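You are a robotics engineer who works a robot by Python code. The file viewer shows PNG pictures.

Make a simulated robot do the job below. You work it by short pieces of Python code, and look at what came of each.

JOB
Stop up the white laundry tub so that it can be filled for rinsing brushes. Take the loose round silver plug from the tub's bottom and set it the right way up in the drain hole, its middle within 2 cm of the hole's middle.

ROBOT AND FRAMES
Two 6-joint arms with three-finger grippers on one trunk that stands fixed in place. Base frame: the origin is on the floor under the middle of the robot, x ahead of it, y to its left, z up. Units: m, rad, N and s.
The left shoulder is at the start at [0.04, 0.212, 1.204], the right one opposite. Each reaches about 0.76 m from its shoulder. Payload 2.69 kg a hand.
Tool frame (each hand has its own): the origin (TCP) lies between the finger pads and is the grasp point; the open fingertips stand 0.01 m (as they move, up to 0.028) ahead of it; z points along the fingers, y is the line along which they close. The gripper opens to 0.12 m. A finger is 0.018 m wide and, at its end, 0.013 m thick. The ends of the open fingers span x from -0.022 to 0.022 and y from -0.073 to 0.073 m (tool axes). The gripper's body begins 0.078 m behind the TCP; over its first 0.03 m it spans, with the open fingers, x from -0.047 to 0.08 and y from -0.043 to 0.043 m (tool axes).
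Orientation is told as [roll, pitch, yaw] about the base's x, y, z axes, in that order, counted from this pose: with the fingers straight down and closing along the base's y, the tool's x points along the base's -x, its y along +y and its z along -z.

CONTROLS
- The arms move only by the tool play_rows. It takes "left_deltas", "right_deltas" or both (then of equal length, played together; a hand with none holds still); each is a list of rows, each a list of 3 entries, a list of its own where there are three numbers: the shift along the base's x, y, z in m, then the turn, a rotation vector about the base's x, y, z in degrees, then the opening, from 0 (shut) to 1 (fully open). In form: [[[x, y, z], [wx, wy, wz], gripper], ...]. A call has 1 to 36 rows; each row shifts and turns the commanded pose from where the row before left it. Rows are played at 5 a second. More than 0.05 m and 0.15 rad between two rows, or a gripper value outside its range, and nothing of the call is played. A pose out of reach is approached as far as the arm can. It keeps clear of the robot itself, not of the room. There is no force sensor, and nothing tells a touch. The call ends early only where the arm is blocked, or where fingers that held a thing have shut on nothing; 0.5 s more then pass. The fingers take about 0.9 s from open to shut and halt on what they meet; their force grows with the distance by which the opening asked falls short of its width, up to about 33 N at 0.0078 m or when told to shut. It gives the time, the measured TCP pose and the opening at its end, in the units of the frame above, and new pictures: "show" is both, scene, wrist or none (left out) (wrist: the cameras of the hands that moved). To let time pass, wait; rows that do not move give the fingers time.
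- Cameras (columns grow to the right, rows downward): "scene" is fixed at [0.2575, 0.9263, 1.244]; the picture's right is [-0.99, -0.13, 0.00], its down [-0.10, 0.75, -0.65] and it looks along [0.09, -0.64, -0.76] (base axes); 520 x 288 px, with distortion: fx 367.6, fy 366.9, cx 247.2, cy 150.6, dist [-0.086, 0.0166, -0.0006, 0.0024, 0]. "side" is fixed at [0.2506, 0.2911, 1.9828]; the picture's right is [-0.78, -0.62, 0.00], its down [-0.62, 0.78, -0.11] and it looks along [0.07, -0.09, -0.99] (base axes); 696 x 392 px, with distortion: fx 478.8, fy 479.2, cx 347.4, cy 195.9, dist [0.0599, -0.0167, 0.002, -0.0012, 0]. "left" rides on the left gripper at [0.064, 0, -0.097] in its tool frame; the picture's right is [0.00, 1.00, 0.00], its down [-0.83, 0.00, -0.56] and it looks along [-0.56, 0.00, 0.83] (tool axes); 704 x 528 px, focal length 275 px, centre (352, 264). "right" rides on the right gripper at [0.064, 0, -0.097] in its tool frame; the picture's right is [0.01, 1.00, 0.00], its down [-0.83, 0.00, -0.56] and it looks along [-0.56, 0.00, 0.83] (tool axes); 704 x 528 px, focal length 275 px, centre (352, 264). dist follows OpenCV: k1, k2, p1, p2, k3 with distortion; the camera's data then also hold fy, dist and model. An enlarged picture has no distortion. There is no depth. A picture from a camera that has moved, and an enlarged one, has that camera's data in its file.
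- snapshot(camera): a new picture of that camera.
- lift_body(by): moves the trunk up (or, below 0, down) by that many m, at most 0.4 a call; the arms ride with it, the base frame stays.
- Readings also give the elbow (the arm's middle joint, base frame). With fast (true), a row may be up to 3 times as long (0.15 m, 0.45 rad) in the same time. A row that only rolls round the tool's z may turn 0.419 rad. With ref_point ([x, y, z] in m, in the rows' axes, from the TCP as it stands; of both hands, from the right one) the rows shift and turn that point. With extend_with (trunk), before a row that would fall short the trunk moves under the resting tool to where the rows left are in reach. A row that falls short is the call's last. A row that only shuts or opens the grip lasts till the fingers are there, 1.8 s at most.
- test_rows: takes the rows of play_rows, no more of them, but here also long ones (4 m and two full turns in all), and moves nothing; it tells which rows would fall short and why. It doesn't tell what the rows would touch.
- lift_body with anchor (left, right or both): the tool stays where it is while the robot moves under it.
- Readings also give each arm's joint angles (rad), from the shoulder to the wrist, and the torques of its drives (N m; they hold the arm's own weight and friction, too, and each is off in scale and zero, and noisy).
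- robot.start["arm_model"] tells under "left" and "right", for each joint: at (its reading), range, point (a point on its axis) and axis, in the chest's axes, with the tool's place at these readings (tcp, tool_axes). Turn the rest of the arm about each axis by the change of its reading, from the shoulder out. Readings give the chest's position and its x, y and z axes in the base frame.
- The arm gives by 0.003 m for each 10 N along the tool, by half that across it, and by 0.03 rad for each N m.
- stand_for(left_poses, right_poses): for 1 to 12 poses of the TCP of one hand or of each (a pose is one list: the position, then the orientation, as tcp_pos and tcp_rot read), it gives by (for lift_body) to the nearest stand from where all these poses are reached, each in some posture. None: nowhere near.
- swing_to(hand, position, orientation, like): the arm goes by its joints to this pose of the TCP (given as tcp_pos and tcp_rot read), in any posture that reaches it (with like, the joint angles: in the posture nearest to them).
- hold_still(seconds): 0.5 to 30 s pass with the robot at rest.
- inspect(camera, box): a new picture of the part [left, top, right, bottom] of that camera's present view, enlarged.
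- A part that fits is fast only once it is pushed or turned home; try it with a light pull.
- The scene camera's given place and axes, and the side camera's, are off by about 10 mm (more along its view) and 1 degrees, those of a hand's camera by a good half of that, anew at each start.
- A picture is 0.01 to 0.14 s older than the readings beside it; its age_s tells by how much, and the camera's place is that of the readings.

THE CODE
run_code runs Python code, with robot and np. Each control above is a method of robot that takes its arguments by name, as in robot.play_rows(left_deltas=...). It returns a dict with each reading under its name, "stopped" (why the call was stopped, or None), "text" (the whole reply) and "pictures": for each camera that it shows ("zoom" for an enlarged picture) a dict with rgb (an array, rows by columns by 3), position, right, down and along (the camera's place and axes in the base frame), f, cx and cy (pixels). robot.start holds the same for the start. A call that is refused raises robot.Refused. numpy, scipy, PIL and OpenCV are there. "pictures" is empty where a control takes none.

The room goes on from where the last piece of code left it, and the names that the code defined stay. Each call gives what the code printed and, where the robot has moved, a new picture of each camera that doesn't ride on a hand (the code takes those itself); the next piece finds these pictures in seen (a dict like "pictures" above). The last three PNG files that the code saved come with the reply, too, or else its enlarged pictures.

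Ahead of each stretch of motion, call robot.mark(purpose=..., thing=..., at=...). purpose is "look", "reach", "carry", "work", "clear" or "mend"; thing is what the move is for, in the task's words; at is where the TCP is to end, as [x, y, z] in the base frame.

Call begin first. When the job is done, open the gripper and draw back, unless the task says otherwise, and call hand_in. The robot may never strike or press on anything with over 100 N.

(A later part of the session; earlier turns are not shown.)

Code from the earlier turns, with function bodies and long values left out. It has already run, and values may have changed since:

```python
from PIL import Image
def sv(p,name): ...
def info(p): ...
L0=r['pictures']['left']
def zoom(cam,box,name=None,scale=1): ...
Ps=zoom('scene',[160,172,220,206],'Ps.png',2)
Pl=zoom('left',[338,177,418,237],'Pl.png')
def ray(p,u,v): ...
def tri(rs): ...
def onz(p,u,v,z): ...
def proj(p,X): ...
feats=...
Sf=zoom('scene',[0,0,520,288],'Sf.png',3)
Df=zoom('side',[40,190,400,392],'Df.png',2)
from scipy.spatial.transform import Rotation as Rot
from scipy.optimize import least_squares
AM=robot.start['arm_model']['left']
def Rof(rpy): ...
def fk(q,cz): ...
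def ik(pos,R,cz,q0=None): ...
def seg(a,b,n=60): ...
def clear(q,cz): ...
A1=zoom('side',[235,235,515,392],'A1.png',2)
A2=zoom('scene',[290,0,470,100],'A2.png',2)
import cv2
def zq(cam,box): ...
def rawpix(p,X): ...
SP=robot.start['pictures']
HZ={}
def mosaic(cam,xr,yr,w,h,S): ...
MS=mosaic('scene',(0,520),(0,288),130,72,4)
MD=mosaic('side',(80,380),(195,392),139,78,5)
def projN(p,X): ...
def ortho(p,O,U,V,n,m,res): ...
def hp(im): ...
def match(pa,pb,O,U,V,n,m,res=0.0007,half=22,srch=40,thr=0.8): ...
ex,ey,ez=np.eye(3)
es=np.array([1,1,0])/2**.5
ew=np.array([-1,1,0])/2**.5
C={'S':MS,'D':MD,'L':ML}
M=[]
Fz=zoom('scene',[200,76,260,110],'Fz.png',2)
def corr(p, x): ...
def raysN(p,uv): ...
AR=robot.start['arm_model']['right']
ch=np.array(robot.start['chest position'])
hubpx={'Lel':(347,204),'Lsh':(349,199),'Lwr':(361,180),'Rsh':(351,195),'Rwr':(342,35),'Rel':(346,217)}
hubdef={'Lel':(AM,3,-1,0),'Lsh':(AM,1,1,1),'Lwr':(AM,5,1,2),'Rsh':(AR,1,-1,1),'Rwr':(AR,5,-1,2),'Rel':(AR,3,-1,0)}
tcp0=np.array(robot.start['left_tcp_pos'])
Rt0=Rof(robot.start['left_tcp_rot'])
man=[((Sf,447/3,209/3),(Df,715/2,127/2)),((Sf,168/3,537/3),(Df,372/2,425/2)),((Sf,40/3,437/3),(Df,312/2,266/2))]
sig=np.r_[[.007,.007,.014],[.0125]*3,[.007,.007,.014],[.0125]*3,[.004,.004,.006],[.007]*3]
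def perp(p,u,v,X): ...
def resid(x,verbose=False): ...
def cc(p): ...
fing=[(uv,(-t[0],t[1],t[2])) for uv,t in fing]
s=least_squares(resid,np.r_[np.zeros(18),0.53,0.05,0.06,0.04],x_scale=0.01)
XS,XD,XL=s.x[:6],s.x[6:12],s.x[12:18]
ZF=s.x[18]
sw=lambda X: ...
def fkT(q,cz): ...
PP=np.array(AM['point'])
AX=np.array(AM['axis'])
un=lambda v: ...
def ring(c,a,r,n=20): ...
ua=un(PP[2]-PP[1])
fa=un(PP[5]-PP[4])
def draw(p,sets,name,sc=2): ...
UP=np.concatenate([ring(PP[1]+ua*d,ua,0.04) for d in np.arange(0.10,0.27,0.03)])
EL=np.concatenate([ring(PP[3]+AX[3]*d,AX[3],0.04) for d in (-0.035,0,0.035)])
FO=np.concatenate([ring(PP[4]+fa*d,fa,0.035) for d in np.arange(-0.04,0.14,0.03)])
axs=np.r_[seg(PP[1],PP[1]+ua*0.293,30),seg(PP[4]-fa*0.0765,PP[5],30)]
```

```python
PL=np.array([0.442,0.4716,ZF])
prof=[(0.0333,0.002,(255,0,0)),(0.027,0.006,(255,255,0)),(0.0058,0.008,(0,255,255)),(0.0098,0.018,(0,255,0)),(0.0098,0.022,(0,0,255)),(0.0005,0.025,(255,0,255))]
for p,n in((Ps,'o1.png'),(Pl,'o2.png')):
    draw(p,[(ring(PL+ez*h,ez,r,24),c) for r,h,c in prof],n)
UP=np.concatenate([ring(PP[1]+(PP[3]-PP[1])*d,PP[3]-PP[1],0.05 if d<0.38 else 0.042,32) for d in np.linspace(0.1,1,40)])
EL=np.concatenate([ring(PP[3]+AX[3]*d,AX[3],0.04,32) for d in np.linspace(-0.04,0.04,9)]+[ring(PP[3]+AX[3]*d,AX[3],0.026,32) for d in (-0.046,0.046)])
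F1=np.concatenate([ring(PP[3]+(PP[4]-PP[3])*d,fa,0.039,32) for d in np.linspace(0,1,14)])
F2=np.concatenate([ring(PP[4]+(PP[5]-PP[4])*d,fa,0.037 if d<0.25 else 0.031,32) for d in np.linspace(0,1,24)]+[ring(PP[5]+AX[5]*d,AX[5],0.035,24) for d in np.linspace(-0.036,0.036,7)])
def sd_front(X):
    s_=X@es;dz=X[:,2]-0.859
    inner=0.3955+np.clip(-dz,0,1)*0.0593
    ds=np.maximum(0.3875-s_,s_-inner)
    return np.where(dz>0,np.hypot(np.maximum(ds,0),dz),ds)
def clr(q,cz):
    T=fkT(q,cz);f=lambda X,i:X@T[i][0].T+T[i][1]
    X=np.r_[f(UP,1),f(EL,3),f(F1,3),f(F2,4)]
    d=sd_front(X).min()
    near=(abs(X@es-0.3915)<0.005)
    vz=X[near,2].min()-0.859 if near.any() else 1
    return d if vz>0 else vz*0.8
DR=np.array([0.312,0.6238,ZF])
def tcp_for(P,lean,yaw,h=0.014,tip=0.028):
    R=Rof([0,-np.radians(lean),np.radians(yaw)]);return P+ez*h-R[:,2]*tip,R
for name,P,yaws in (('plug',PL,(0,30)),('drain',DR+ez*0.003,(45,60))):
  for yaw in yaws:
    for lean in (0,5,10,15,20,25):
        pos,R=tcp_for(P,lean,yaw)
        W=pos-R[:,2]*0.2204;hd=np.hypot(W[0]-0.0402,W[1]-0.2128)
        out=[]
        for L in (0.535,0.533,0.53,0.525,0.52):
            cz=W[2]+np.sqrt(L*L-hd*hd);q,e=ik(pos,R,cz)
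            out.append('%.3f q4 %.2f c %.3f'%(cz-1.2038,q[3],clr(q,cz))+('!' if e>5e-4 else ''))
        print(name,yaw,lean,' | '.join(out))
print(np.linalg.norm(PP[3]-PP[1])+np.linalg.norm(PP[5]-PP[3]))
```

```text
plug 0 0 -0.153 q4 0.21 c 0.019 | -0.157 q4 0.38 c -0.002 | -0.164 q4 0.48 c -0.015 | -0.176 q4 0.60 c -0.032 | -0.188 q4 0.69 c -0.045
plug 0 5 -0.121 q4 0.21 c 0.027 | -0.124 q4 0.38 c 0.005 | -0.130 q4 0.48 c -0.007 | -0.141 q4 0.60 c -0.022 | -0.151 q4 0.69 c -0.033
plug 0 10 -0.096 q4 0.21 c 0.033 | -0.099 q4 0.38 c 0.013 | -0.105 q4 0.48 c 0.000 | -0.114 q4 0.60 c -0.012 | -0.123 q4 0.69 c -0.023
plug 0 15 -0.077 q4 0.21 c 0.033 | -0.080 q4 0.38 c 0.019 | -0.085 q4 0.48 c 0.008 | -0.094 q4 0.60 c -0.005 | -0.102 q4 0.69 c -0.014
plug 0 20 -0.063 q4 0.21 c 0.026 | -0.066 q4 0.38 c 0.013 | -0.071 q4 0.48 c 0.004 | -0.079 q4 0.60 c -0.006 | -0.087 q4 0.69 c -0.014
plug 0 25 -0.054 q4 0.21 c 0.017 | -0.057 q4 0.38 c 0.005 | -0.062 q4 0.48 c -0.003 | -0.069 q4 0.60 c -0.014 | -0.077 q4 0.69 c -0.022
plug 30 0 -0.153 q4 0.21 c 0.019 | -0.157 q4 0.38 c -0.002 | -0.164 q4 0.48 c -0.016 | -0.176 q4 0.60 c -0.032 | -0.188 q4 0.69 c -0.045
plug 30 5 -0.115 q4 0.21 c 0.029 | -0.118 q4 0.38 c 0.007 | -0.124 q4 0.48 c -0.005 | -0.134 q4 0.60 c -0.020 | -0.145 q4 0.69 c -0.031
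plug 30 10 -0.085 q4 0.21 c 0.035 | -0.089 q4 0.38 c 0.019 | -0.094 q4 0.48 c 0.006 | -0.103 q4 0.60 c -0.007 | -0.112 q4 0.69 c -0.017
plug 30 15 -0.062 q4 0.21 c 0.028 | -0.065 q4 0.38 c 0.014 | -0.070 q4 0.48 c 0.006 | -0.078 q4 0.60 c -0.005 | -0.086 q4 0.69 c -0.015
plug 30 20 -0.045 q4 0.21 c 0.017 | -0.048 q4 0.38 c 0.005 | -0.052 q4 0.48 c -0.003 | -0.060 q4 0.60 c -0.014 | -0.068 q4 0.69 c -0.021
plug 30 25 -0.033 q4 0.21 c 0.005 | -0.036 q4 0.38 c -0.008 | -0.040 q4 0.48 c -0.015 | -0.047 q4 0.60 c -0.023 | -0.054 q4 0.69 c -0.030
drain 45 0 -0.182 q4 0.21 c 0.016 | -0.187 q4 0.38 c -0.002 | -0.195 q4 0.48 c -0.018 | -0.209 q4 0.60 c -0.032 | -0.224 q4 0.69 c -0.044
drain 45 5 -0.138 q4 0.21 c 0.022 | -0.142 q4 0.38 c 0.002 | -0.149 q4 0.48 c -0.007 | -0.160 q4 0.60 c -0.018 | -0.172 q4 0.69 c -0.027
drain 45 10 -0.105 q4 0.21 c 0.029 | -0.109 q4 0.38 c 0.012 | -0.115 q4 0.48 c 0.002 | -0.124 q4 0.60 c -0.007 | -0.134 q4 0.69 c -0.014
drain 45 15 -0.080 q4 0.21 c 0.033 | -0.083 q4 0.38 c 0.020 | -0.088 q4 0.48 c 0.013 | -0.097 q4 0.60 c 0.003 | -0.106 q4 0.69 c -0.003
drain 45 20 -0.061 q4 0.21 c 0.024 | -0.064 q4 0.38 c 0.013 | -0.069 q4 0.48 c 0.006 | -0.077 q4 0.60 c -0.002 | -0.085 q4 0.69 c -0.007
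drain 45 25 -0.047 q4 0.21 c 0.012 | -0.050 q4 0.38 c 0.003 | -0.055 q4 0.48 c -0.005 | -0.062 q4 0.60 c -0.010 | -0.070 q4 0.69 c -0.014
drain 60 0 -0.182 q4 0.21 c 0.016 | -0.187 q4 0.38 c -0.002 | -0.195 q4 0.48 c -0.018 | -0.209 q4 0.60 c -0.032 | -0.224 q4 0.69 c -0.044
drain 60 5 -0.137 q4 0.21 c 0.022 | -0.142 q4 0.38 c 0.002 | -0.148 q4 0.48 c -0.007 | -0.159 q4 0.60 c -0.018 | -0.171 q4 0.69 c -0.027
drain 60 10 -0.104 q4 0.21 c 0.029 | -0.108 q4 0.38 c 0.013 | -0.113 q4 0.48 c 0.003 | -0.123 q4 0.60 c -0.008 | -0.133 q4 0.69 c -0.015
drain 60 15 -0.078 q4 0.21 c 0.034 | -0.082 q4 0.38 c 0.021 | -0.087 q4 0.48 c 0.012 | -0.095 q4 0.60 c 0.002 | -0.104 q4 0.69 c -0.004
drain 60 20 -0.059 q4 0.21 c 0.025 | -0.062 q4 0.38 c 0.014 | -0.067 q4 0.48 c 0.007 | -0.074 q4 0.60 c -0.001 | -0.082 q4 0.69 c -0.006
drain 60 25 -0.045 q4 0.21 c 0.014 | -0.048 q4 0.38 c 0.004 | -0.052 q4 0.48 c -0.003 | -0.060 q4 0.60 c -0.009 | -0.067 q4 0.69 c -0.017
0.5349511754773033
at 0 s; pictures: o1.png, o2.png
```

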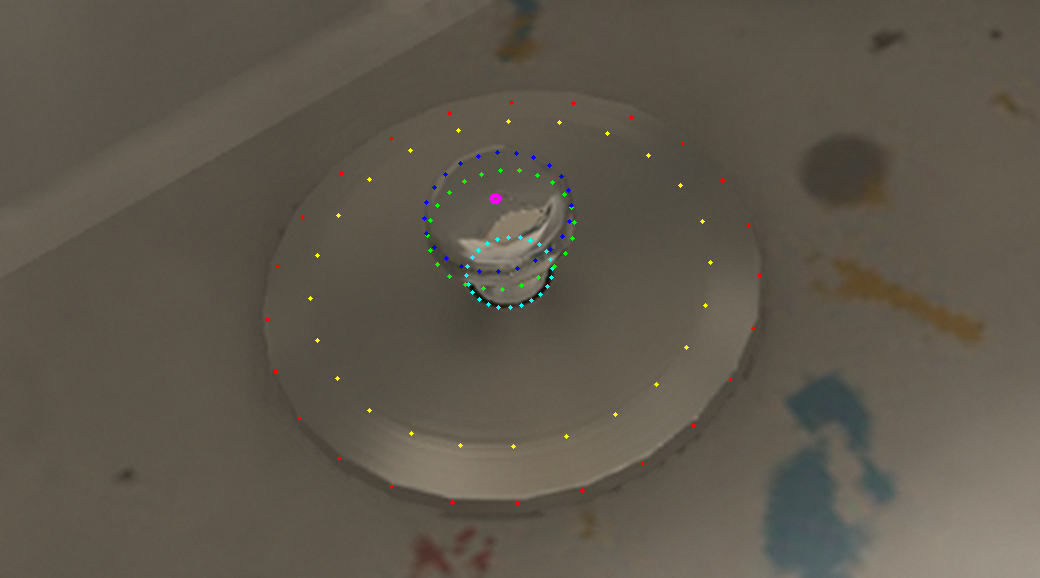

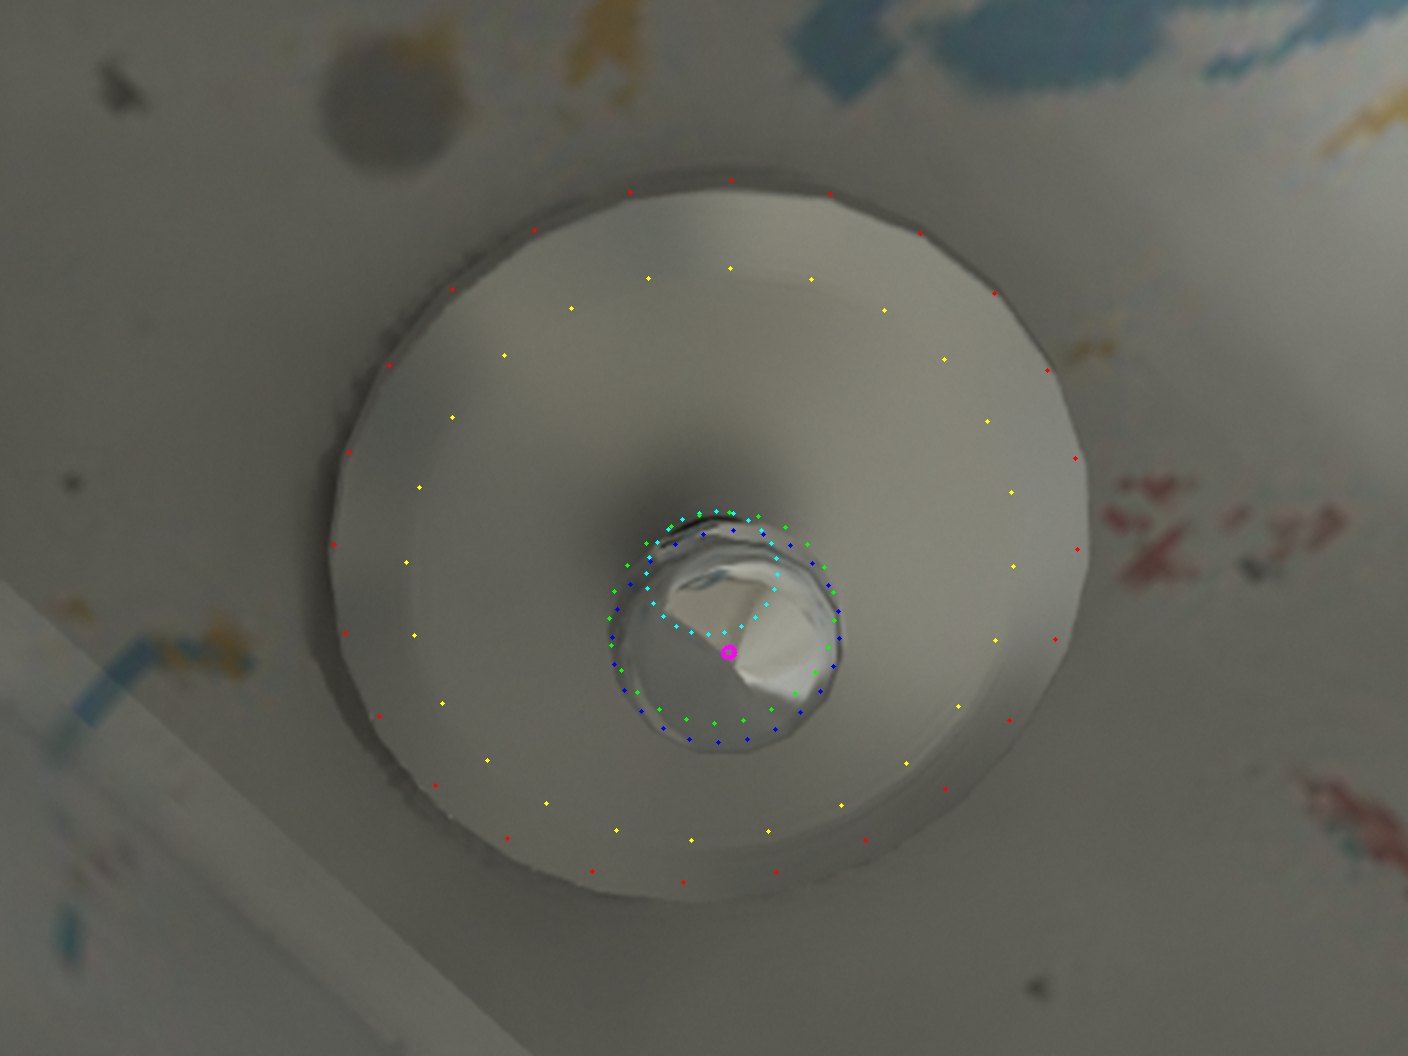

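```python
def ik_all(pos,R,cz,seeds):
    out=[]
    for q0 in seeds:
        q,e=ik(pos,R,cz,q0)
        if e<3e-4 and not any(np.abs(q-o).max()<0.02 for o in out): out.append(q)
    return out
seedsB=[[-1.0,2.2,0,0.9,a,b,c] for a,b,c in ((0,0.8,0),(0,0.8,2.5),(0,0.8,-2.5),(2.7,-0.8,0),(-2.7,-0.8,0))]
for name,P,yaws in (('plug',PL,(0,)),('drain',DR+ez*0.003,(45,))):
  for yaw in yaws:
    for lean in (0,5,10,15,20):
        pos,R=tcp_for(P,lean,yaw)
        for dz in (-0.33,-0.31,-0.29,-0.27,-0.25,-0.23):
            for q in ik_all(pos,R,1.2038+dz,seedsB):
                if q[1]>1.4: print(name,yaw,lean,dz,q.round(2),round(clr(q,1.2038+dz),3))
```

```text
plug 0 0 -0.33 [-1.13  2.48  0.    1.11 -0.36  0.85  2.77] 0.026
plug 0 0 -0.33 [-1.13  2.48  0.    1.11  2.79 -0.85 -0.37] 0.026
plug 0 5 -0.33 [-1.04  2.42  0.    1.26 -0.45  0.71  2.82] 0.034
plug 0 5 -0.33 [-1.04  2.42  0.    1.26  2.7  -0.71 -0.32] 0.034
plug 0 5 -0.31 [-1.11  2.44  0.    1.23 -0.39  0.67  2.78] 0.044
plug 0 5 -0.31 [-1.11  2.44  0.    1.23  2.75 -0.67 -0.36] 0.044
plug 0 10 -0.33 [-0.97  2.36  0.    1.38 -0.56  0.57  2.89] 0.039
plug 0 10 -0.33 [-0.97  2.36  0.    1.38  2.58 -0.57 -0.25] 0.039
plug 0 10 -0.31 [-1.05  2.37  0.    1.35 -0.5   0.53  2.84] 0.05
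plug 0 10 -0.31 [-1.05  2.37  0.    1.35  2.65 -0.53 -0.3 ] 0.05
plug 0 10 -0.29 [-1.12  2.39  0.    1.32 -0.41  0.49  2.78] 0.06
plug 0 10 -0.29 [-1.12  2.39  0.    1.32  2.73 -0.49 -0.37] 0.06
plug 0 15 -0.33 [-0.91  2.28  0.    1.48 -0.72  0.46  2.99] 0.04
plug 0 15 -0.33 [-0.91  2.28  0.    1.48  2.42 -0.46 -0.15] 0.04
plug 0 15 -0.31 [-0.99  2.3   0.    1.46 -0.64  0.4   2.93] 0.052
plug 0 15 -0.31 [-0.99  2.3   0.    1.46  2.5  -0.4  -0.21] 0.052
plug 0 15 -0.29 [-1.07  2.32  0.    1.43  2.61 -0.35 -0.3 ] 0.063
plug 0 15 -0.29 [-1.07  2.32  0.    1.43 -0.53  0.35  2.84] 0.063
plug 0 15 -0.27 [-1.15  2.35  0.    1.39  2.76 -0.31 -0.43] 0.073
plug 0 15 -0.27 [-1.15  2.35  0.    1.39 -0.38  0.31  2.71] 0.073
plug 0 20 -0.33 [-0.86  2.2   0.    1.58  2.19 -0.36  0.01] 0.039
plug 0 20 -0.31 [-0.94  2.22  0.    1.55  2.28 -0.29 -0.06] 0.051
plug 0 20 -0.29 [-1.03  2.25  0.    1.52  2.43 -0.23 -0.18] 0.063
plug 0 20 -0.29 [-1.03  2.25  0.    1.52 -0.71  0.23  2.96] 0.063
plug 0 20 -0.27 [-1.12  2.28  0.    1.48  2.68 -0.18 -0.39] 0.074
plug 0 20 -0.27 [-1.12  2.28  0.    1.48 -0.47  0.18  2.75] 0.074
drain 45 0 -0.33 [-0.93  1.99  0.    0.98 -0.7   1.01 -3.  ] 0.01
drain 45 0 -0.33 [-0.93  1.99  0.    0.98  2.44 -1.01  0.14] 0.01
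drain 45 0 -0.31 [-1.04  2.01  0.    0.95  2.55 -0.95  0.09] 0.022
drain 45 5 -0.33 [-0.69  1.86  0.    1.17  2.08 -0.96  0.35] 0.011
drain 45 5 -0.33 [-0.69  1.86  0.    1.17 -1.06  0.96 -2.79] 0.011
drain 45 5 -0.31 [-0.82  1.9   0.    1.14  2.2  -0.87  0.3 ] 0.027
drain 45 5 -0.31 [-0.82  1.9   0.    1.14 -0.94  0.87 -2.84] 0.027
drain 45 5 -0.29 [-0.96  1.94  0.    1.11  2.34 -0.79  0.23] 0.042
drain 45 5 -0.29 [-0.96  1.94  0.    1.11 -0.8   0.79 -2.91] 0.042
drain 45 5 -0.27 [-1.1   1.98  0.    1.07  2.51 -0.72  0.14] 0.054
drain 45 5 -0.27 [-1.1   1.98  0.    1.07 -0.63  0.72 -3.  ] 0.054
drain 45 10 -0.31 [-0.53  1.7   0.    1.3   1.75 -0.94  0.54] 0.003
drain 45 10 -0.31 [-0.53  1.7   0.    1.3  -1.39  0.94 -2.61] 0.003
drain 45 10 -0.29 [-0.75  1.8   0.    1.27  1.93 -0.77  0.48] 0.034
drain 45 10 -0.29 [-0.75  1.8   0.    1.27 -1.21  0.77 -2.66] 0.034
drain 45 10 -0.27 [-0.93  1.87  0.    1.23  2.12 -0.64  0.4 ] 0.057
drain 45 10 -0.27 [-0.93  1.87  0.    1.23 -1.02  0.64 -2.74] 0.057
drain 45 10 -0.25 [-1.09  1.94  0.    1.19  2.34 -0.54  0.28] 0.071
drain 45 10 -0.25 [-1.09  1.94  0.    1.19 -0.8   0.54 -2.86] 0.071
drain 45 15 -0.27 [-0.69  1.7   0.    1.37  1.65 -0.7   0.67] 0.032
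drain 45 15 -0.27 [-0.69  1.7   0.    1.37 -1.49  0.7  -2.47] 0.032
drain 45 15 -0.25 [-0.95  1.83  0.    1.32  1.89 -0.49  0.61] 0.066
drain 45 15 -0.25 [-0.95  1.83  0.    1.32 -1.25  0.49 -2.53] 0.066
drain 45 15 -0.23 [-1.14  1.92  0.    1.27  2.16 -0.35  0.46] 0.086
drain 45 15 -0.23 [-1.14  1.92  0.    1.27 -0.98  0.36 -2.68] 0.086
drain 45 20 -0.25 [-0.74  1.65  0.    1.44  1.41 -0.59  0.88] 0.039
drain 45 20 -0.25 [-0.74  1.65  0.    1.44 -1.73  0.59 -2.26] 0.039
drain 45 20 -0.23 [-1.04  1.84  0.    1.39  1.59 -0.32  0.93] 0.08
drain 45 20 -0.23 [-1.04  1.84  0.    1.39 -1.55  0.32 -2.21] 0.08
at 0 s; pictures: none, as the robot has not moved
```

```python
qB=[-1.05,2.35,0,1.3,2.65,-0.6,-0.3]
for dz in (-0.31,-0.30,-0.29):
  for lean in (5,7,9):
    for name,P,yaws in (('plug',PL,(0,15,30)),('drain',DR+ez*0.003,(15,45,70,90))):
      out=[]
      for yaw in yaws:
        pos,R=tcp_for(P,lean,yaw)
        q,e=ik(pos,R,1.2038+dz,qB);q2,e2=ik(pos+ez*0.03,R,1.2038+dz,q)
        out.append('y%d q1 %.2f q2 %.2f/%.2f c %.3f/%.3f%s'%(yaw,q[0],q[1],q2[1],clr(q,1.2038+dz),clr(q2,1.2038+dz),'!' if max(e,e2)>3e-4 else ''))
      print(dz,lean,name,' | '.join(out))
print(tri([ray(cc(Sf),465/3,190/3),ray(cc(Df),487/2,692/2)]))
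```

```text
-0.31 5 plug y0 q1 -1.11 q2 2.44/2.42 c 0.044/0.057 | y15 q1 -1.11 q2 2.45/2.43 c 0.046/0.059 | y30 q1 -1.11 q2 2.46/2.44 c 0.046/0.059
-0.31 5 drain y15 q1 -0.84 q2 1.89/1.83 c 0.025/0.029 | y45 q1 -0.82 q2 1.90/1.84 c 0.027/0.031 | y70 q1 -0.86 q2 1.93/1.88 c 0.029/0.035 | y90 q1 -0.91 q2 1.97/1.93 c 0.030/0.037
-0.31 7 plug y0 q1 -1.08 q2 2.41/2.39 c 0.047/0.059 | y15 q1 -1.08 q2 2.42/2.41 c 0.049/0.061 | y30 q1 -1.08 q2 2.44/2.43 c 0.050/0.062
-0.31 7 drain y15 q1 -0.74 q2 1.82/1.74 c 0.021/0.015 | y45 q1 -0.73 q2 1.83/1.76 c 0.025/0.019 | y70 q1 -0.80 q2 1.90/1.84 c 0.029/0.032 | y90 q1 -0.87 q2 1.96/1.91 c 0.031/0.038
-0.31 9 plug y0 q1 -1.06 q2 2.38/2.36 c 0.049/0.061 | y15 q1 -1.05 q2 2.40/2.38 c 0.051/0.063 | y30 q1 -1.05 q2 2.43/2.41 c 0.052/0.064
-0.31 9 drain y15 q1 -0.60 q2 1.73/1.57 c 0.008/-0.015! | y45 q1 -0.61 q2 1.76/1.57 c 0.013/-0.016! | y70 q1 -0.73 q2 1.86/1.79 c 0.028/0.025 | y90 q1 -0.84 q2 1.95/1.90 c 0.032/0.038
-0.3 5 plug y0 q1 -1.15 q2 2.44/2.42 c 0.049/0.063 | y15 q1 -1.14 q2 2.45/2.43 c 0.051/0.064 | y30 q1 -1.14 q2 2.47/2.45 c 0.051/0.065
-0.3 5 drain y15 q1 -0.91 q2 1.91/1.85 c 0.032/0.038 | y45 q1 -0.89 q2 1.92/1.86 c 0.035/0.040 | y70 q1 -0.93 q2 1.95/1.90 c 0.036/0.043 | y90 q1 -0.97 q2 1.99/1.94 c 0.036/0.045
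-0.3 7 plug y0 q1 -1.12 q2 2.42/2.40 c 0.052/0.065 | y15 q1 -1.11 q2 2.43/2.41 c 0.054/0.067 | y30 q1 -1.11 q2 2.45/2.43 c 0.055/0.068
-0.3 7 drain y15 q1 -0.82 q2 1.85/1.76 c 0.031/0.027 | y45 q1 -0.81 q2 1.86/1.78 c 0.033/0.031 | y70 q1 -0.87 q2 1.92/1.86 c 0.037/0.042 | y90 q1 -0.94 q2 1.98/1.93 c 0.038/0.046
-0.3 9 plug y0 q1 -1.09 q2 2.39/2.37 c 0.054/0.066 | y15 q1 -1.09 q2 2.41/2.39 c 0.056/0.069 | y30 q1 -1.09 q2 2.44/2.42 c 0.057/0.070
-0.3 9 drain y15 q1 -0.71 q2 1.77/1.57 c 0.021/-0.009 | y45 q1 -0.71 q2 1.79/1.66 c 0.026/0.008 | y70 q1 -0.81 q2 1.89/1.81 c 0.037/0.036 | y90 q1 -0.90 q2 1.97/1.91 c 0.040/0.046
-0.29 5 plug y0 q1 -1.15 q2 2.44/2.43 c 0.058/0.068! | y15 q1 -1.15 q2 2.45/2.44 c 0.059/0.069! | y30 q1 -1.15 q2 2.46/2.45 c 0.059/0.070!
-0.29 5 drain y15 q1 -0.98 q2 1.93/1.87 c 0.039/0.046 | y45 q1 -0.96 q2 1.94/1.88 c 0.042/0.048 | y70 q1 -0.99 q2 1.97/1.92 c 0.043/0.051 | y90 q1 -1.03 q2 2.01/1.96 c 0.042/0.052
-0.29 7 plug y0 q1 -1.15 q2 2.42/2.40 c 0.057/0.070! | y15 q1 -1.15 q2 2.44/2.42 c 0.059/0.072 | y30 q1 -1.15 q2 2.46/2.44 c 0.060/0.073
-0.29 7 drain y15 q1 -0.90 q2 1.88/1.79 c 0.039/0.038 | y45 q1 -0.88 q2 1.89/1.81 c 0.042/0.042 | y70 q1 -0.93 q2 1.94/1.88 c 0.044/0.050 | y90 q1 -1.00 q2 2.00/1.94 c 0.045/0.053
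-0.29 9 plug y0 q1 -1.13 q2 2.40/2.38 c 0.059/0.072 | y15 q1 -1.12 q2 2.42/2.40 c 0.061/0.074 | y30 q1 -1.12 q2 2.45/2.42 c 0.062/0.076
-0.29 9 drain y15 q1 -0.81 q2 1.81/1.68 c 0.033/0.019 | y45 q1 -0.79 q2 1.83/1.71 c 0.038/0.027 | y70 q1 -0.88 q2 1.91/1.83 c 0.045/0.047 | y90 q1 -0.96 q2 1.99/1.93 c 0.046/0.054
(array([0.3705, 0.678 , 1.0569]), [0.0014, 0.0014])
at 0 s; pictures: none, as the robot has not moved
```

```python
LEAN=7;YP=10;YD=70;DZ=-0.305
gp,Rg=tcp_for(PL,LEAN,YP,h=0.012)
hover=gp+ew*0.04+ez*0.07
qh,e=ik(hover,Rg,1.2038+DZ,qB);print(gp,hover,qh.round(3),e,clr(qh,1.2038+DZ))
qg,e=ik(gp,Rg,1.2038+DZ,qh);print(qg.round(3),e,clr(qg,1.2038+DZ))
TA=np.array(AM['tool_axes']).T
def box(x,y,z): return np.array([[a,b,c] for a in np.linspace(*x,4) for b in np.linspace(*y,4) for c in np.linspace(*z,4)])
HAND=np.r_[box((-.022,.022),(-.08,.08),(-.04,.028)),box((-.047,.09),(-.043,.043),(-.15,-.078))]
spout=np.r_[seg([0.3705,0.678,1.04],[0.375,0.683,1.17],15),seg([0.375,0.683,1.17],[0.5,0.81,1.22],15)]
q0=np.array(AM['at'])
for t in np.linspace(0,1,11):
    q=q0+(qh-q0)*t;P,tc,R=fk(q,1.2038);T=fkT(q,1.2038);f=lambda X,i:X@T[i][0].T+T[i][1]
    X=np.r_[f(UP,1),f(EL,3),f(F1,3),f(F2,4),HAND@R.T+tc]
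    print(round(t,1),tc.round(3),R[:,2].round(2),'elbow',P[3].round(3),'spout',np.linalg.norm(X[:,None]-spout[None],axis=2).min().round(3),'front',sd_front(X).min().round(3),'minz',X[:,2].min().round(3))
# right hand against the table when the trunk goes down
for u,v in((405,0),(423,152)):
    K=np.array([[478.8,0,347.4],[0,479.2,195.9],[0,0,1]]);uu=cv2.undistortPoints(np.array([[[u,v]]],float),K,SP['side']['dist'],P=K).ravel()
    print('table',[onz(cc(SP['side']),*uu,z).round(3) for z in(0.72,0.8)])
sv(SP['right'],'R0.png')
print(robot.stand_for(left_poses=[list(gp)+[0,-np.radians(LEAN),np.radians(YP)]])['text'])
```

```text
[0.4386395  0.47100745 0.58825275] [0.41035523 0.49929172 0.65825275] [-7.880e-01  2.251e+00  0.000e+00  1.394e+00  2.368e+00 -7.810e-01
 -1.000e-03] 7.028702832076044e-10 0.07472841104146696
[-1.103  2.424  0.     1.292  2.688 -0.579 -0.13 ] 8.869599806287055e-12 0.049728397821316855
0.0 [0.334 0.43  0.863] [ 0.  0. -1.] elbow [0.1   0.443 1.03 ] spout 0.208 front 0.071 minz 0.835
0.1 [0.313 0.453 0.862] [-0.03 -0.02 -1.  ] elbow [0.081 0.465 1.058] spout 0.181 front 0.072 minz 0.831
0.2 [0.296 0.473 0.867] [-0.05 -0.05 -1.  ] elbow [0.067 0.483 1.09 ] spout 0.158 front 0.074 minz 0.834
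0.3 [0.284 0.491 0.877] [-0.06 -0.06 -1.  ] elbow [0.059 0.496 1.125] spout 0.138 front 0.08 minz 0.843
0.4 [0.28  0.505 0.891] [-0.06 -0.07 -1.  ] elbow [0.06  0.504 1.161] spout 0.122 front 0.089 minz 0.856
0.5 [0.283 0.516 0.907] [-0.05 -0.08 -1.  ] elbow [0.067 0.506 1.197] spout 0.11 front 0.103 minz 0.872
0.6 [0.295 0.523 0.923] [-0.04 -0.07 -1.  ] elbow [0.082 0.503 1.231] spout 0.102 front 0.122 minz 0.889
0.7 [0.315 0.526 0.939] [-0.01 -0.05 -1.  ] elbow [0.103 0.495 1.261] spout 0.098 front 0.143 minz 0.906
0.8 [0.341 0.523 0.951] [ 0.03 -0.03 -1.  ] elbow [0.129 0.482 1.285] spout 0.09 front 0.165 minz 0.92
0.9 [0.374 0.514 0.96 ] [ 0.07 -0.   -1.  ] elbow [0.159 0.463 1.304] spout 0.091 front 0.185 minz 0.929
1.0 [0.41  0.499 0.963] [ 0.12  0.02 -0.99] elbow [0.191 0.441 1.314] spout 0.11 front 0.201 minz 0.933
table [array([ 0.546, -0.328,  0.72 ]), array([ 0.527, -0.289,  0.8  ])]
table [array([ 0.249, -0.025,  0.72 ]), array([ 0.249, -0.004,  0.8  ])]
by: -0.3
at 0 s; pictures: scene, side, R0.png
```

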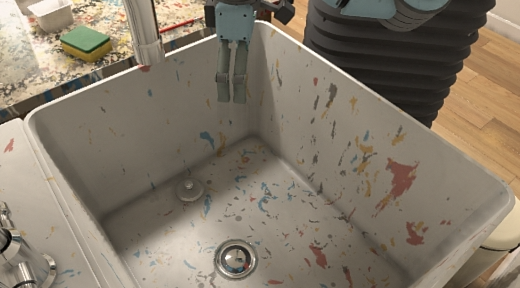

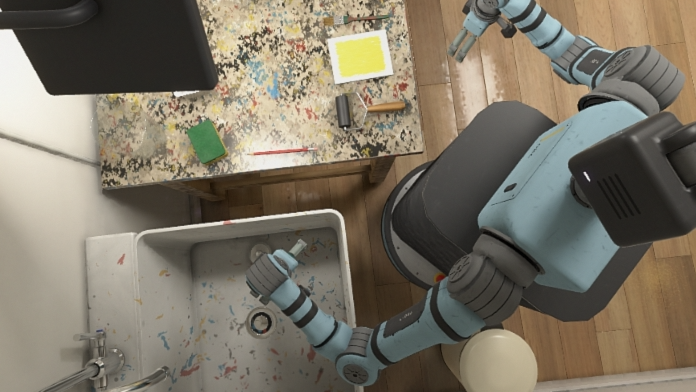

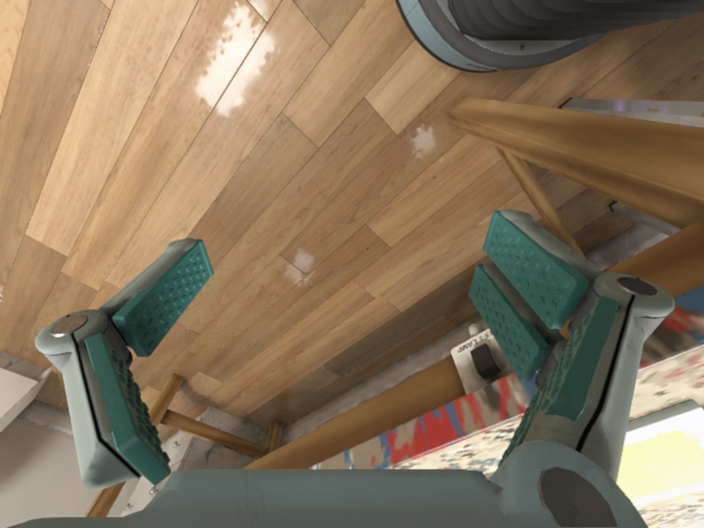

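```python
robot.mark(purpose='reach',thing='round silver plug',at=gp.round(4).tolist())
rot_g=[0,-float(np.radians(LEAN)),float(np.radians(YP))]
r=robot.swing_to(hand='left',position=(hover-ez*DZ).tolist(),orientation=rot_g,like=qh.tolist())
print(r['text'])
```

```text
t: 2.4
left_tcp_pos: [0.41, 0.4992, 0.9641]
left_tcp_rot: [0.0, -0.115, 0.173]
left_grip_width: 0.1197
left_joint angles: [-0.792, 2.257, 0.0, 1.381, 2.384, -0.792, -0.014]
left_joint torques: [11.2, 7.54, 0.35, -3.09, -0.05, 0.23, 0.05]
left_elbow: [0.1916, 0.4379, 1.3131]
right_tcp_pos: [0.3359, -0.3201, 0.7972]
right_tcp_rot: [-0.001, 0.0, -0.001]
right_grip_width: 0.1199
right_joint angles: [0.155, 0.442, 0.0, 1.854, 0.476, -1.981, 0.129]
right_joint torques: [10.39, 6.96, -0.86, 4.03, 0.18, -0.02, 0.01]
right_elbow: [0.1093, -0.3369, 0.9461]
trunk travel left (down, up): [-0.331, 0.166]
chest position: [0.0004, 0.001, 1.2034]
chest axes: [[1.0, -0.0001, -0.0001], [0.0001, 1.0, -0.0002], [0.0001, 0.0002, 1.0]]
at 2 s; pictures: scene, side
```

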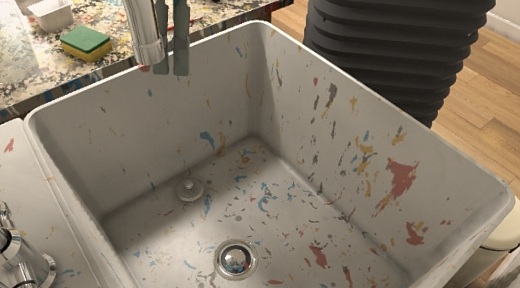

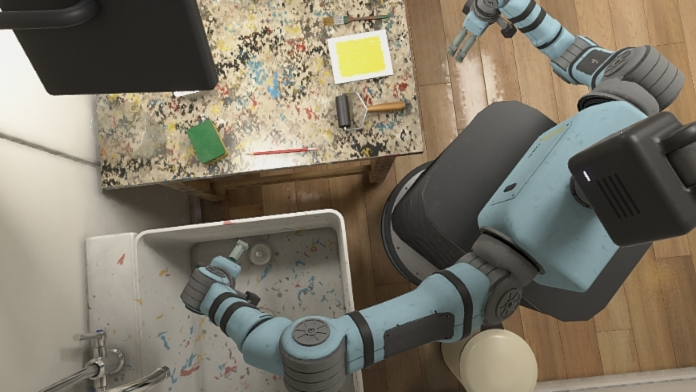

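```python
L1=robot.snapshot(camera='left')['pictures']['left']
def lz(p,X,w=120):
    u,v=proj(corr(p,XL),X);h=w*0.75
    l=int(np.clip(u-w/2,0,704-w));t=int(np.clip(v-h/2,0,528-h))
    return zq('left',[l,t,l+w,t+int(h)])
L1p=lz(L1,PL,160);L1d=lz(L1,DR,160)
r=robot.lift_body(by=DZ)
print(r['text'])
L2=robot.snapshot(camera='left')['pictures']['left']
L2p=lz(L2,PL,200)
def drawc(p,q,sets,name,sc=1):
    im=cv2.resize(p['rgb'],None,fx=sc,fy=sc,interpolation=cv2.INTER_CUBIC)
    for X,col in sets:
        for u,v in projN(q,np.array(X))*sc: cv2.circle(im,(int(round(u)),int(round(v))),1,col,-1)
    Image.fromarray(im).save(name)
sv(L2,'L2.png')
drawc(L2p,corr(L2p,XL),[(ring(PL+ez*h,ez,r_,24),c) for r_,h,c in prof],'o1.png')
```

```text
t: 6.5
left_tcp_pos: [0.4104, 0.4983, 0.6589]
left_tcp_rot: [0.002, -0.125, 0.174]
left_grip_width: 0.1197
left_joint angles: [-0.784, 2.25, 0.0, 1.391, 2.368, -0.785, -0.005]
left_joint torques: [10.46, 8.32, 0.37, -3.36, 0.05, 0.22, -0.02]
left_elbow: [0.1883, 0.4423, 1.0081]
right_tcp_pos: [0.338, -0.3205, 0.4946]
right_tcp_rot: [-0.002, 0.0, -0.001]
right_grip_width: 0.1199
right_joint angles: [0.155, 0.443, 0.0, 1.861, 0.48, -1.986, 0.134]
right_joint torques: [10.76, 6.2, -0.87, 4.06, 0.01, 0.05, 0.0]
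right_elbow: [0.1086, -0.3378, 0.6384]
trunk travel left (down, up): [-0.026, 0.471]
chest position: [-0.0006, -0.0004, 0.8985]
chest axes: [[1.0, 0.0, -0.0002], [0.0, 1.0, -0.0001], [0.0002, 0.0001, 1.0]]
at 6 s; pictures: scene, side, L2.png, o1.png
```

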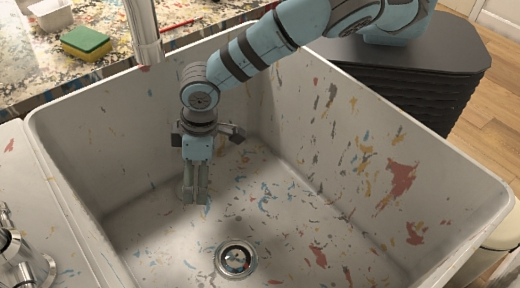

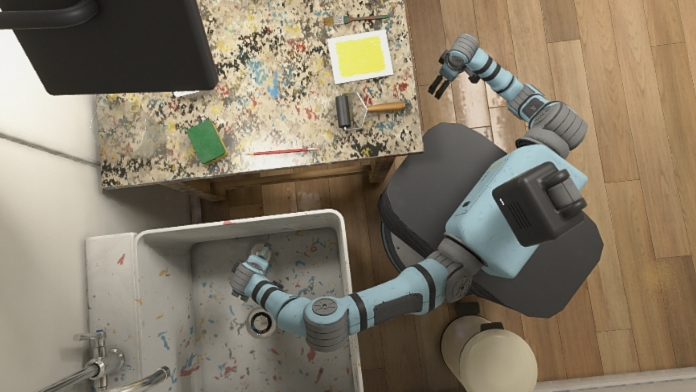

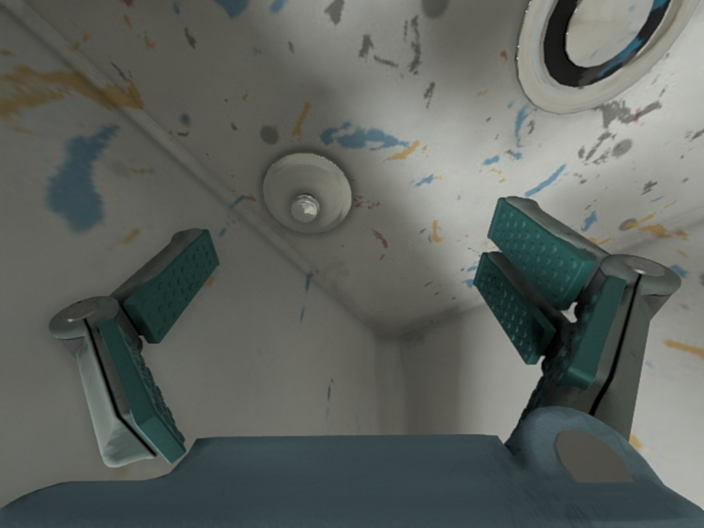

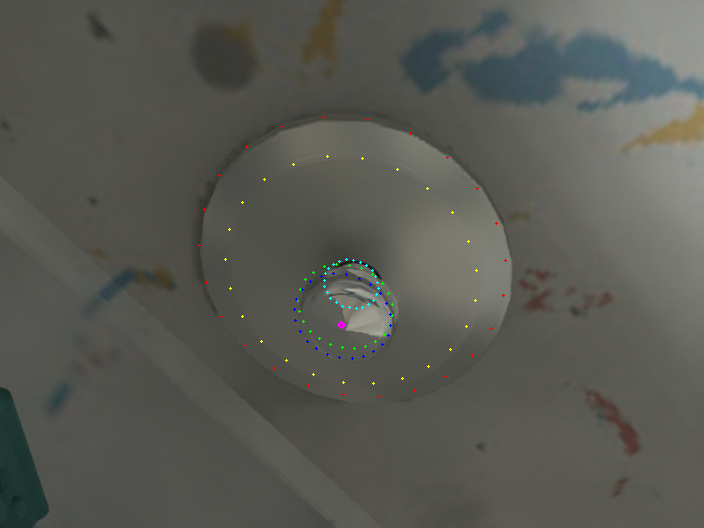

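```python
L2w=zq('left',[150,0,610,345])
a,b=match(cc(MS),corr(L2w,XL),np.array([0.25,0.33,ZF]),ex,ey,520,520,srch=20)
print(len(a))
Xa=np.array([onz(cc(MS),*u,ZF) for u in a]);cL=corr(L2w,XL)
def rs(x): return (projN(cL,Xa+x)-b).ravel()
s2=least_squares(rs,np.zeros(3));print('floor shift seen from hand',s2.x.round(4),s2.fun.std())
print(tri([ray(corr(L2p,XL),346,329),ray(cc(Pl),364,328)]),onz(corr(L2p,XL),349,318,ZF+0.0225))
def smooth(n):
    t=np.linspace(0,1,n+1);return t*t*(3-2*t)
def rows_from(P,Rs,G):
    return [[(P[i+1]-P[i]).tolist(),np.degrees(Rot.from_matrix(Rs[i+1]@Rs[i].T).as_rotvec()).tolist(),float(G[i])] for i in range(len(P)-1)]
def bez(pts,t):
    pts=[np.array(p) for p in pts]
    while len(pts)>1: pts=[(1-t)*a+t*b for a,b in zip(pts[:-1],pts[1:])]
    return pts[0]
pre=gp+ez*0.02
P=[bez([hover,hover-ez*0.015-ew*0.01,pre+ez*0.02,pre],t) for t in smooth(8)]
rows=rows_from(P,[Rg]*9,[0.75,0.5,0.36,0.36,0.36,0.36,0.36,0.36])
print(robot.test_rows(left_deltas=rows+[[[0,0,-0.02],[0,0,0],0.36]])['text'])
```

```text
35
floor shift seen from hand [ 0.0001  0.0009 -0.0008] 0.4402103982691016
(array([0.444 , 0.4722, 0.5708]), [0.0005, 0.0005]) [0.44172091 0.4729442  0.57096146]
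every row is in reach
at 6 s; pictures: scene, side, 081_zoom.png
```

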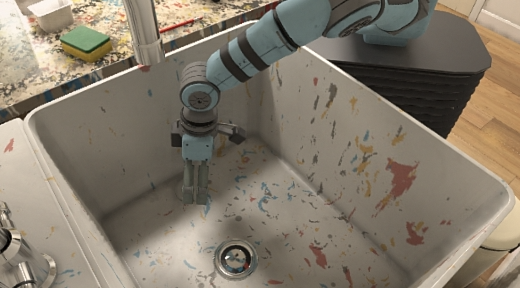

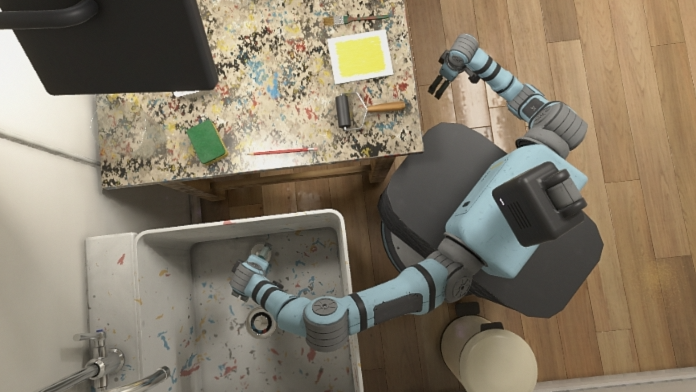

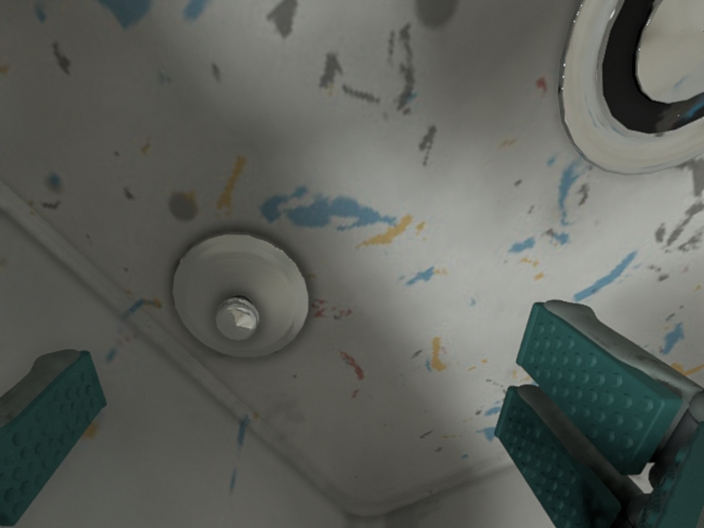

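```python
PL2=np.array([0.4422,0.4727,0.5478])
gp=PL2+ez*0.021-Rg[:,2]*0.019
pre=gp+ez*0.02
P=[bez([hover,hover-ez*0.015-ew*0.005,pre+ez*0.02+ew*0.005,pre],t) for t in smooth(8)]
rows=rows_from(P,[Rg]*9,[0.6,0.36,0.36,0.36,0.36,0.36,0.36,0.36])
robot.mark(purpose='reach',thing='round silver plug',at=gp.round(4).tolist())
r=robot.play_rows(left_deltas=rows,show='wrist');print(r['text'],pre)
print(clr(r['left_joint angles'],r['chest position'][2]))
L3=r['pictures']['left'];L3p=zq('left',[252,90,452,240])
tc=np.array(r['left_tcp_pos']);Rt=Rof(r['left_tcp_rot']);w=r['left_grip_width']
tips=[tc+Rt@np.array(t) for t in[(x,w/2,0.027) for x in(-.021,-.005,.005,.021)]+[(x,-w/2,0.027) for x in(-.008,.008)]]
drawc(L3p,corr(L3p,XL),[(ring(PL2+ez*h,ez,r_,24),c) for r_,h,c in prof]+[(tips,(255,0,0))],'o1.png')
sv(L3,'L3.png')
S3=zoom('scene',[140,150,240,206],'S3.png',2)
```

```text
t: 8.5
left_tcp_pos: [0.4385, 0.4716, 0.6082]
left_tcp_rot: [0.003, -0.121, 0.173]
left_grip_width: 0.0429
left_joint angles: [-1.038, 2.412, 0.0, 1.306, 2.635, -0.628, -0.098]
left_joint torques: [13.14, 5.39, 0.41, -3.51, -0.09, 0.24, 0.02]
left_elbow: [0.2416, 0.4035, 0.9853]
right_tcp_pos: [0.3368, -0.3202, 0.4931]
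right_tcp_rot: [-0.001, 0.0, -0.001]
right_grip_width: 0.1199
right_joint angles: [0.155, 0.442, 0.0, 1.855, 0.478, -1.981, 0.131]
right_joint torques: [10.22, 6.42, -0.77, 4.25, 0.05, -0.03, 0.01]
right_elbow: [0.1083, -0.3357, 0.6425]
left joints allow a turn about the tool's z of: [2.793, -2.967]
trunk travel left (down, up): [-0.026, 0.471]
chest position: [-0.0007, -0.0005, 0.8989]
chest axes: [[1.0, 0.0, -0.0001], [0.0, 1.0, -0.0001], [0.0001, 0.0001, 1.0]] [0.43991966 0.47229791 0.60765838]
0.05817249439905543
S3.png (289, 520, 3) {'position': array([0.2575, 0.9263, 1.244 ]), 'right': array([-0.9913, -0.1315,  0.    ]), 'down': array([-0.0999,  0.753 , -0.6504]), 'along': array([ 0.0855, -0.6447, -0.7596]), 'f': 1871.4, 'cx': 554.2, 'cy': 3.1, 'age_s': 0.106}
at 8 s; pictures: scene, side, o1.png, L3.png, S3.png
```

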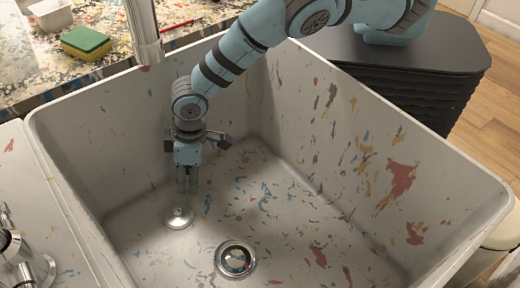

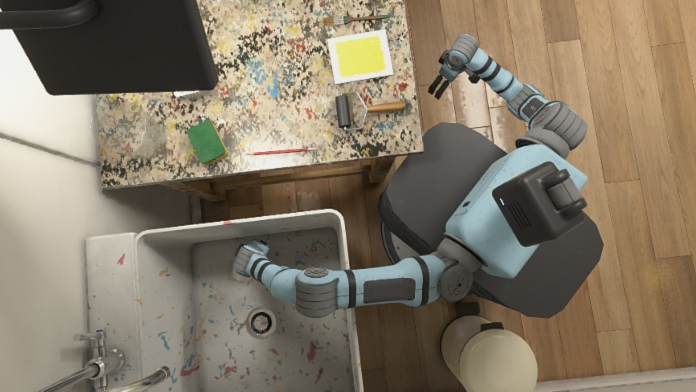

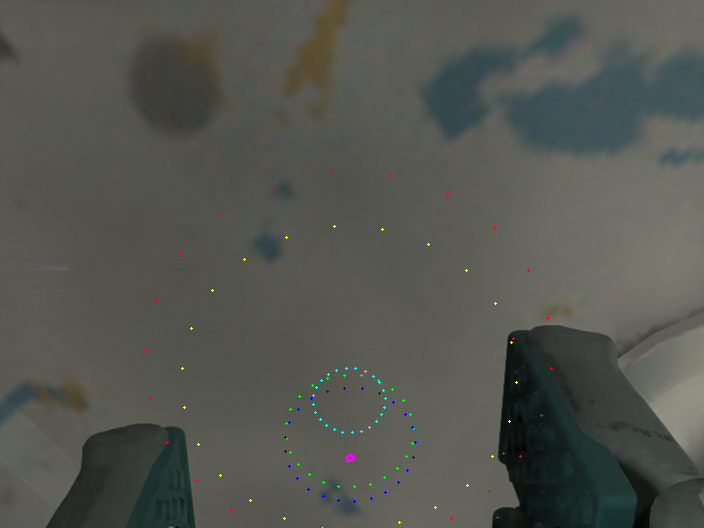

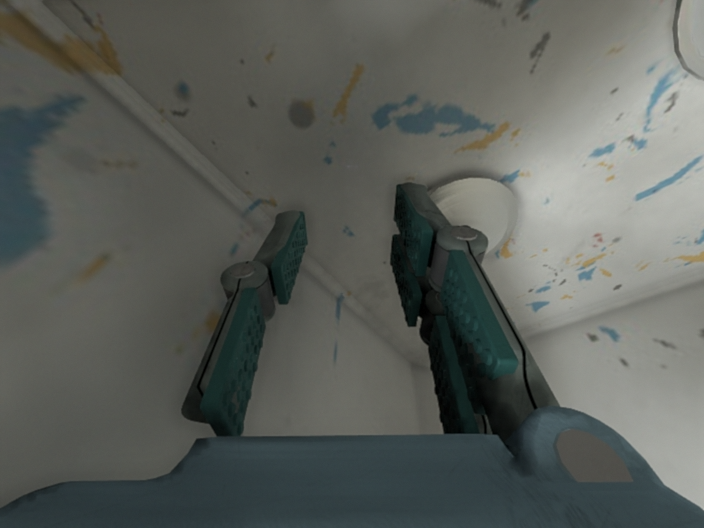

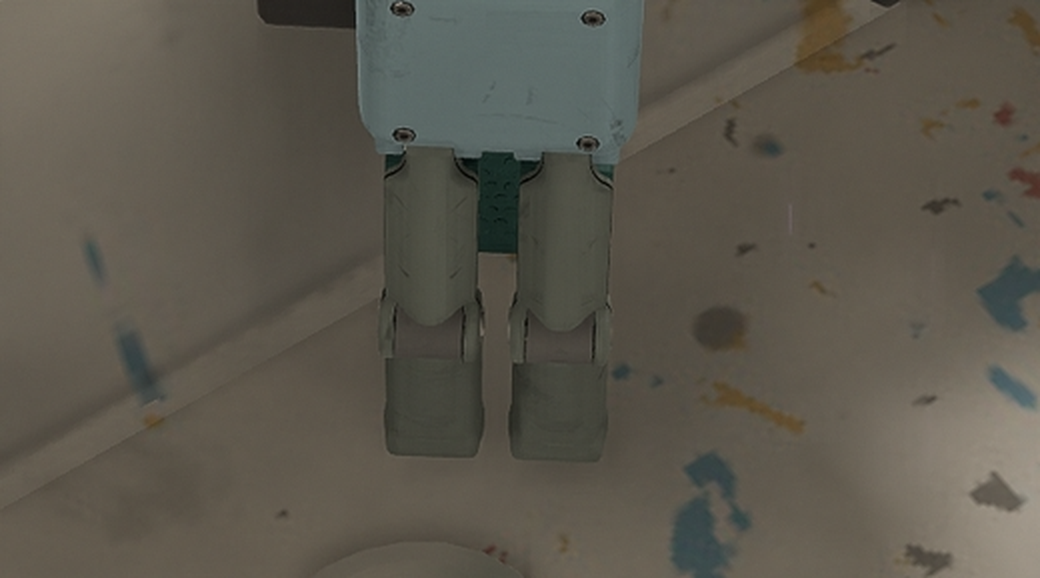

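```python
Ps2=zoom('scene',[149,199,209,233],'Ps2.png',2)
Pd2=zoom('side',[200,230,290,280],'Pd2.png')
Pl2=zoom('left',[400,160,560,280],'Pl2.png')
```

```text
Ps2.png (289, 520, 3) {'position': array([0.2575, 0.9263, 1.244 ]), 'right': array([-0.9913, -0.1315,  0.    ]), 'down': array([-0.0999,  0.753 , -0.6504]), 'along': array([ 0.0855, -0.6447, -0.7596]), 'f': 3045.1, 'cx': 831.0, 'cy': -403.3, 'age_s': 0.106}
Pd2.png (390, 696, 3) {'position': array([0.2506, 0.2911, 1.9828]), 'right': array([-0.7813, -0.6242,  0.    ]), 'down': array([-0.6201,  0.7761, -0.1144]), 'along': array([ 0.0714, -0.0894, -0.9934]), 'f': 3733.0, 'cx': 1141.3, 'cy': -263.1, 'age_s': 0.097}
Pl2.png (528, 704, 3) {'position': array([0.3655, 0.4589, 0.6966]), 'right': array([-0.1661,  0.9861,  0.002 ]), 'down': array([0.7482, 0.1247, 0.6517]), 'along': array([ 0.6424,  0.1098, -0.7585]), 'f': 1210.7, 'cx': -211.2, 'cy': 457.6, 'age_s': 0.108}
at 8 s; pictures: Ps2.png, Pd2.png, Pl2.png
```

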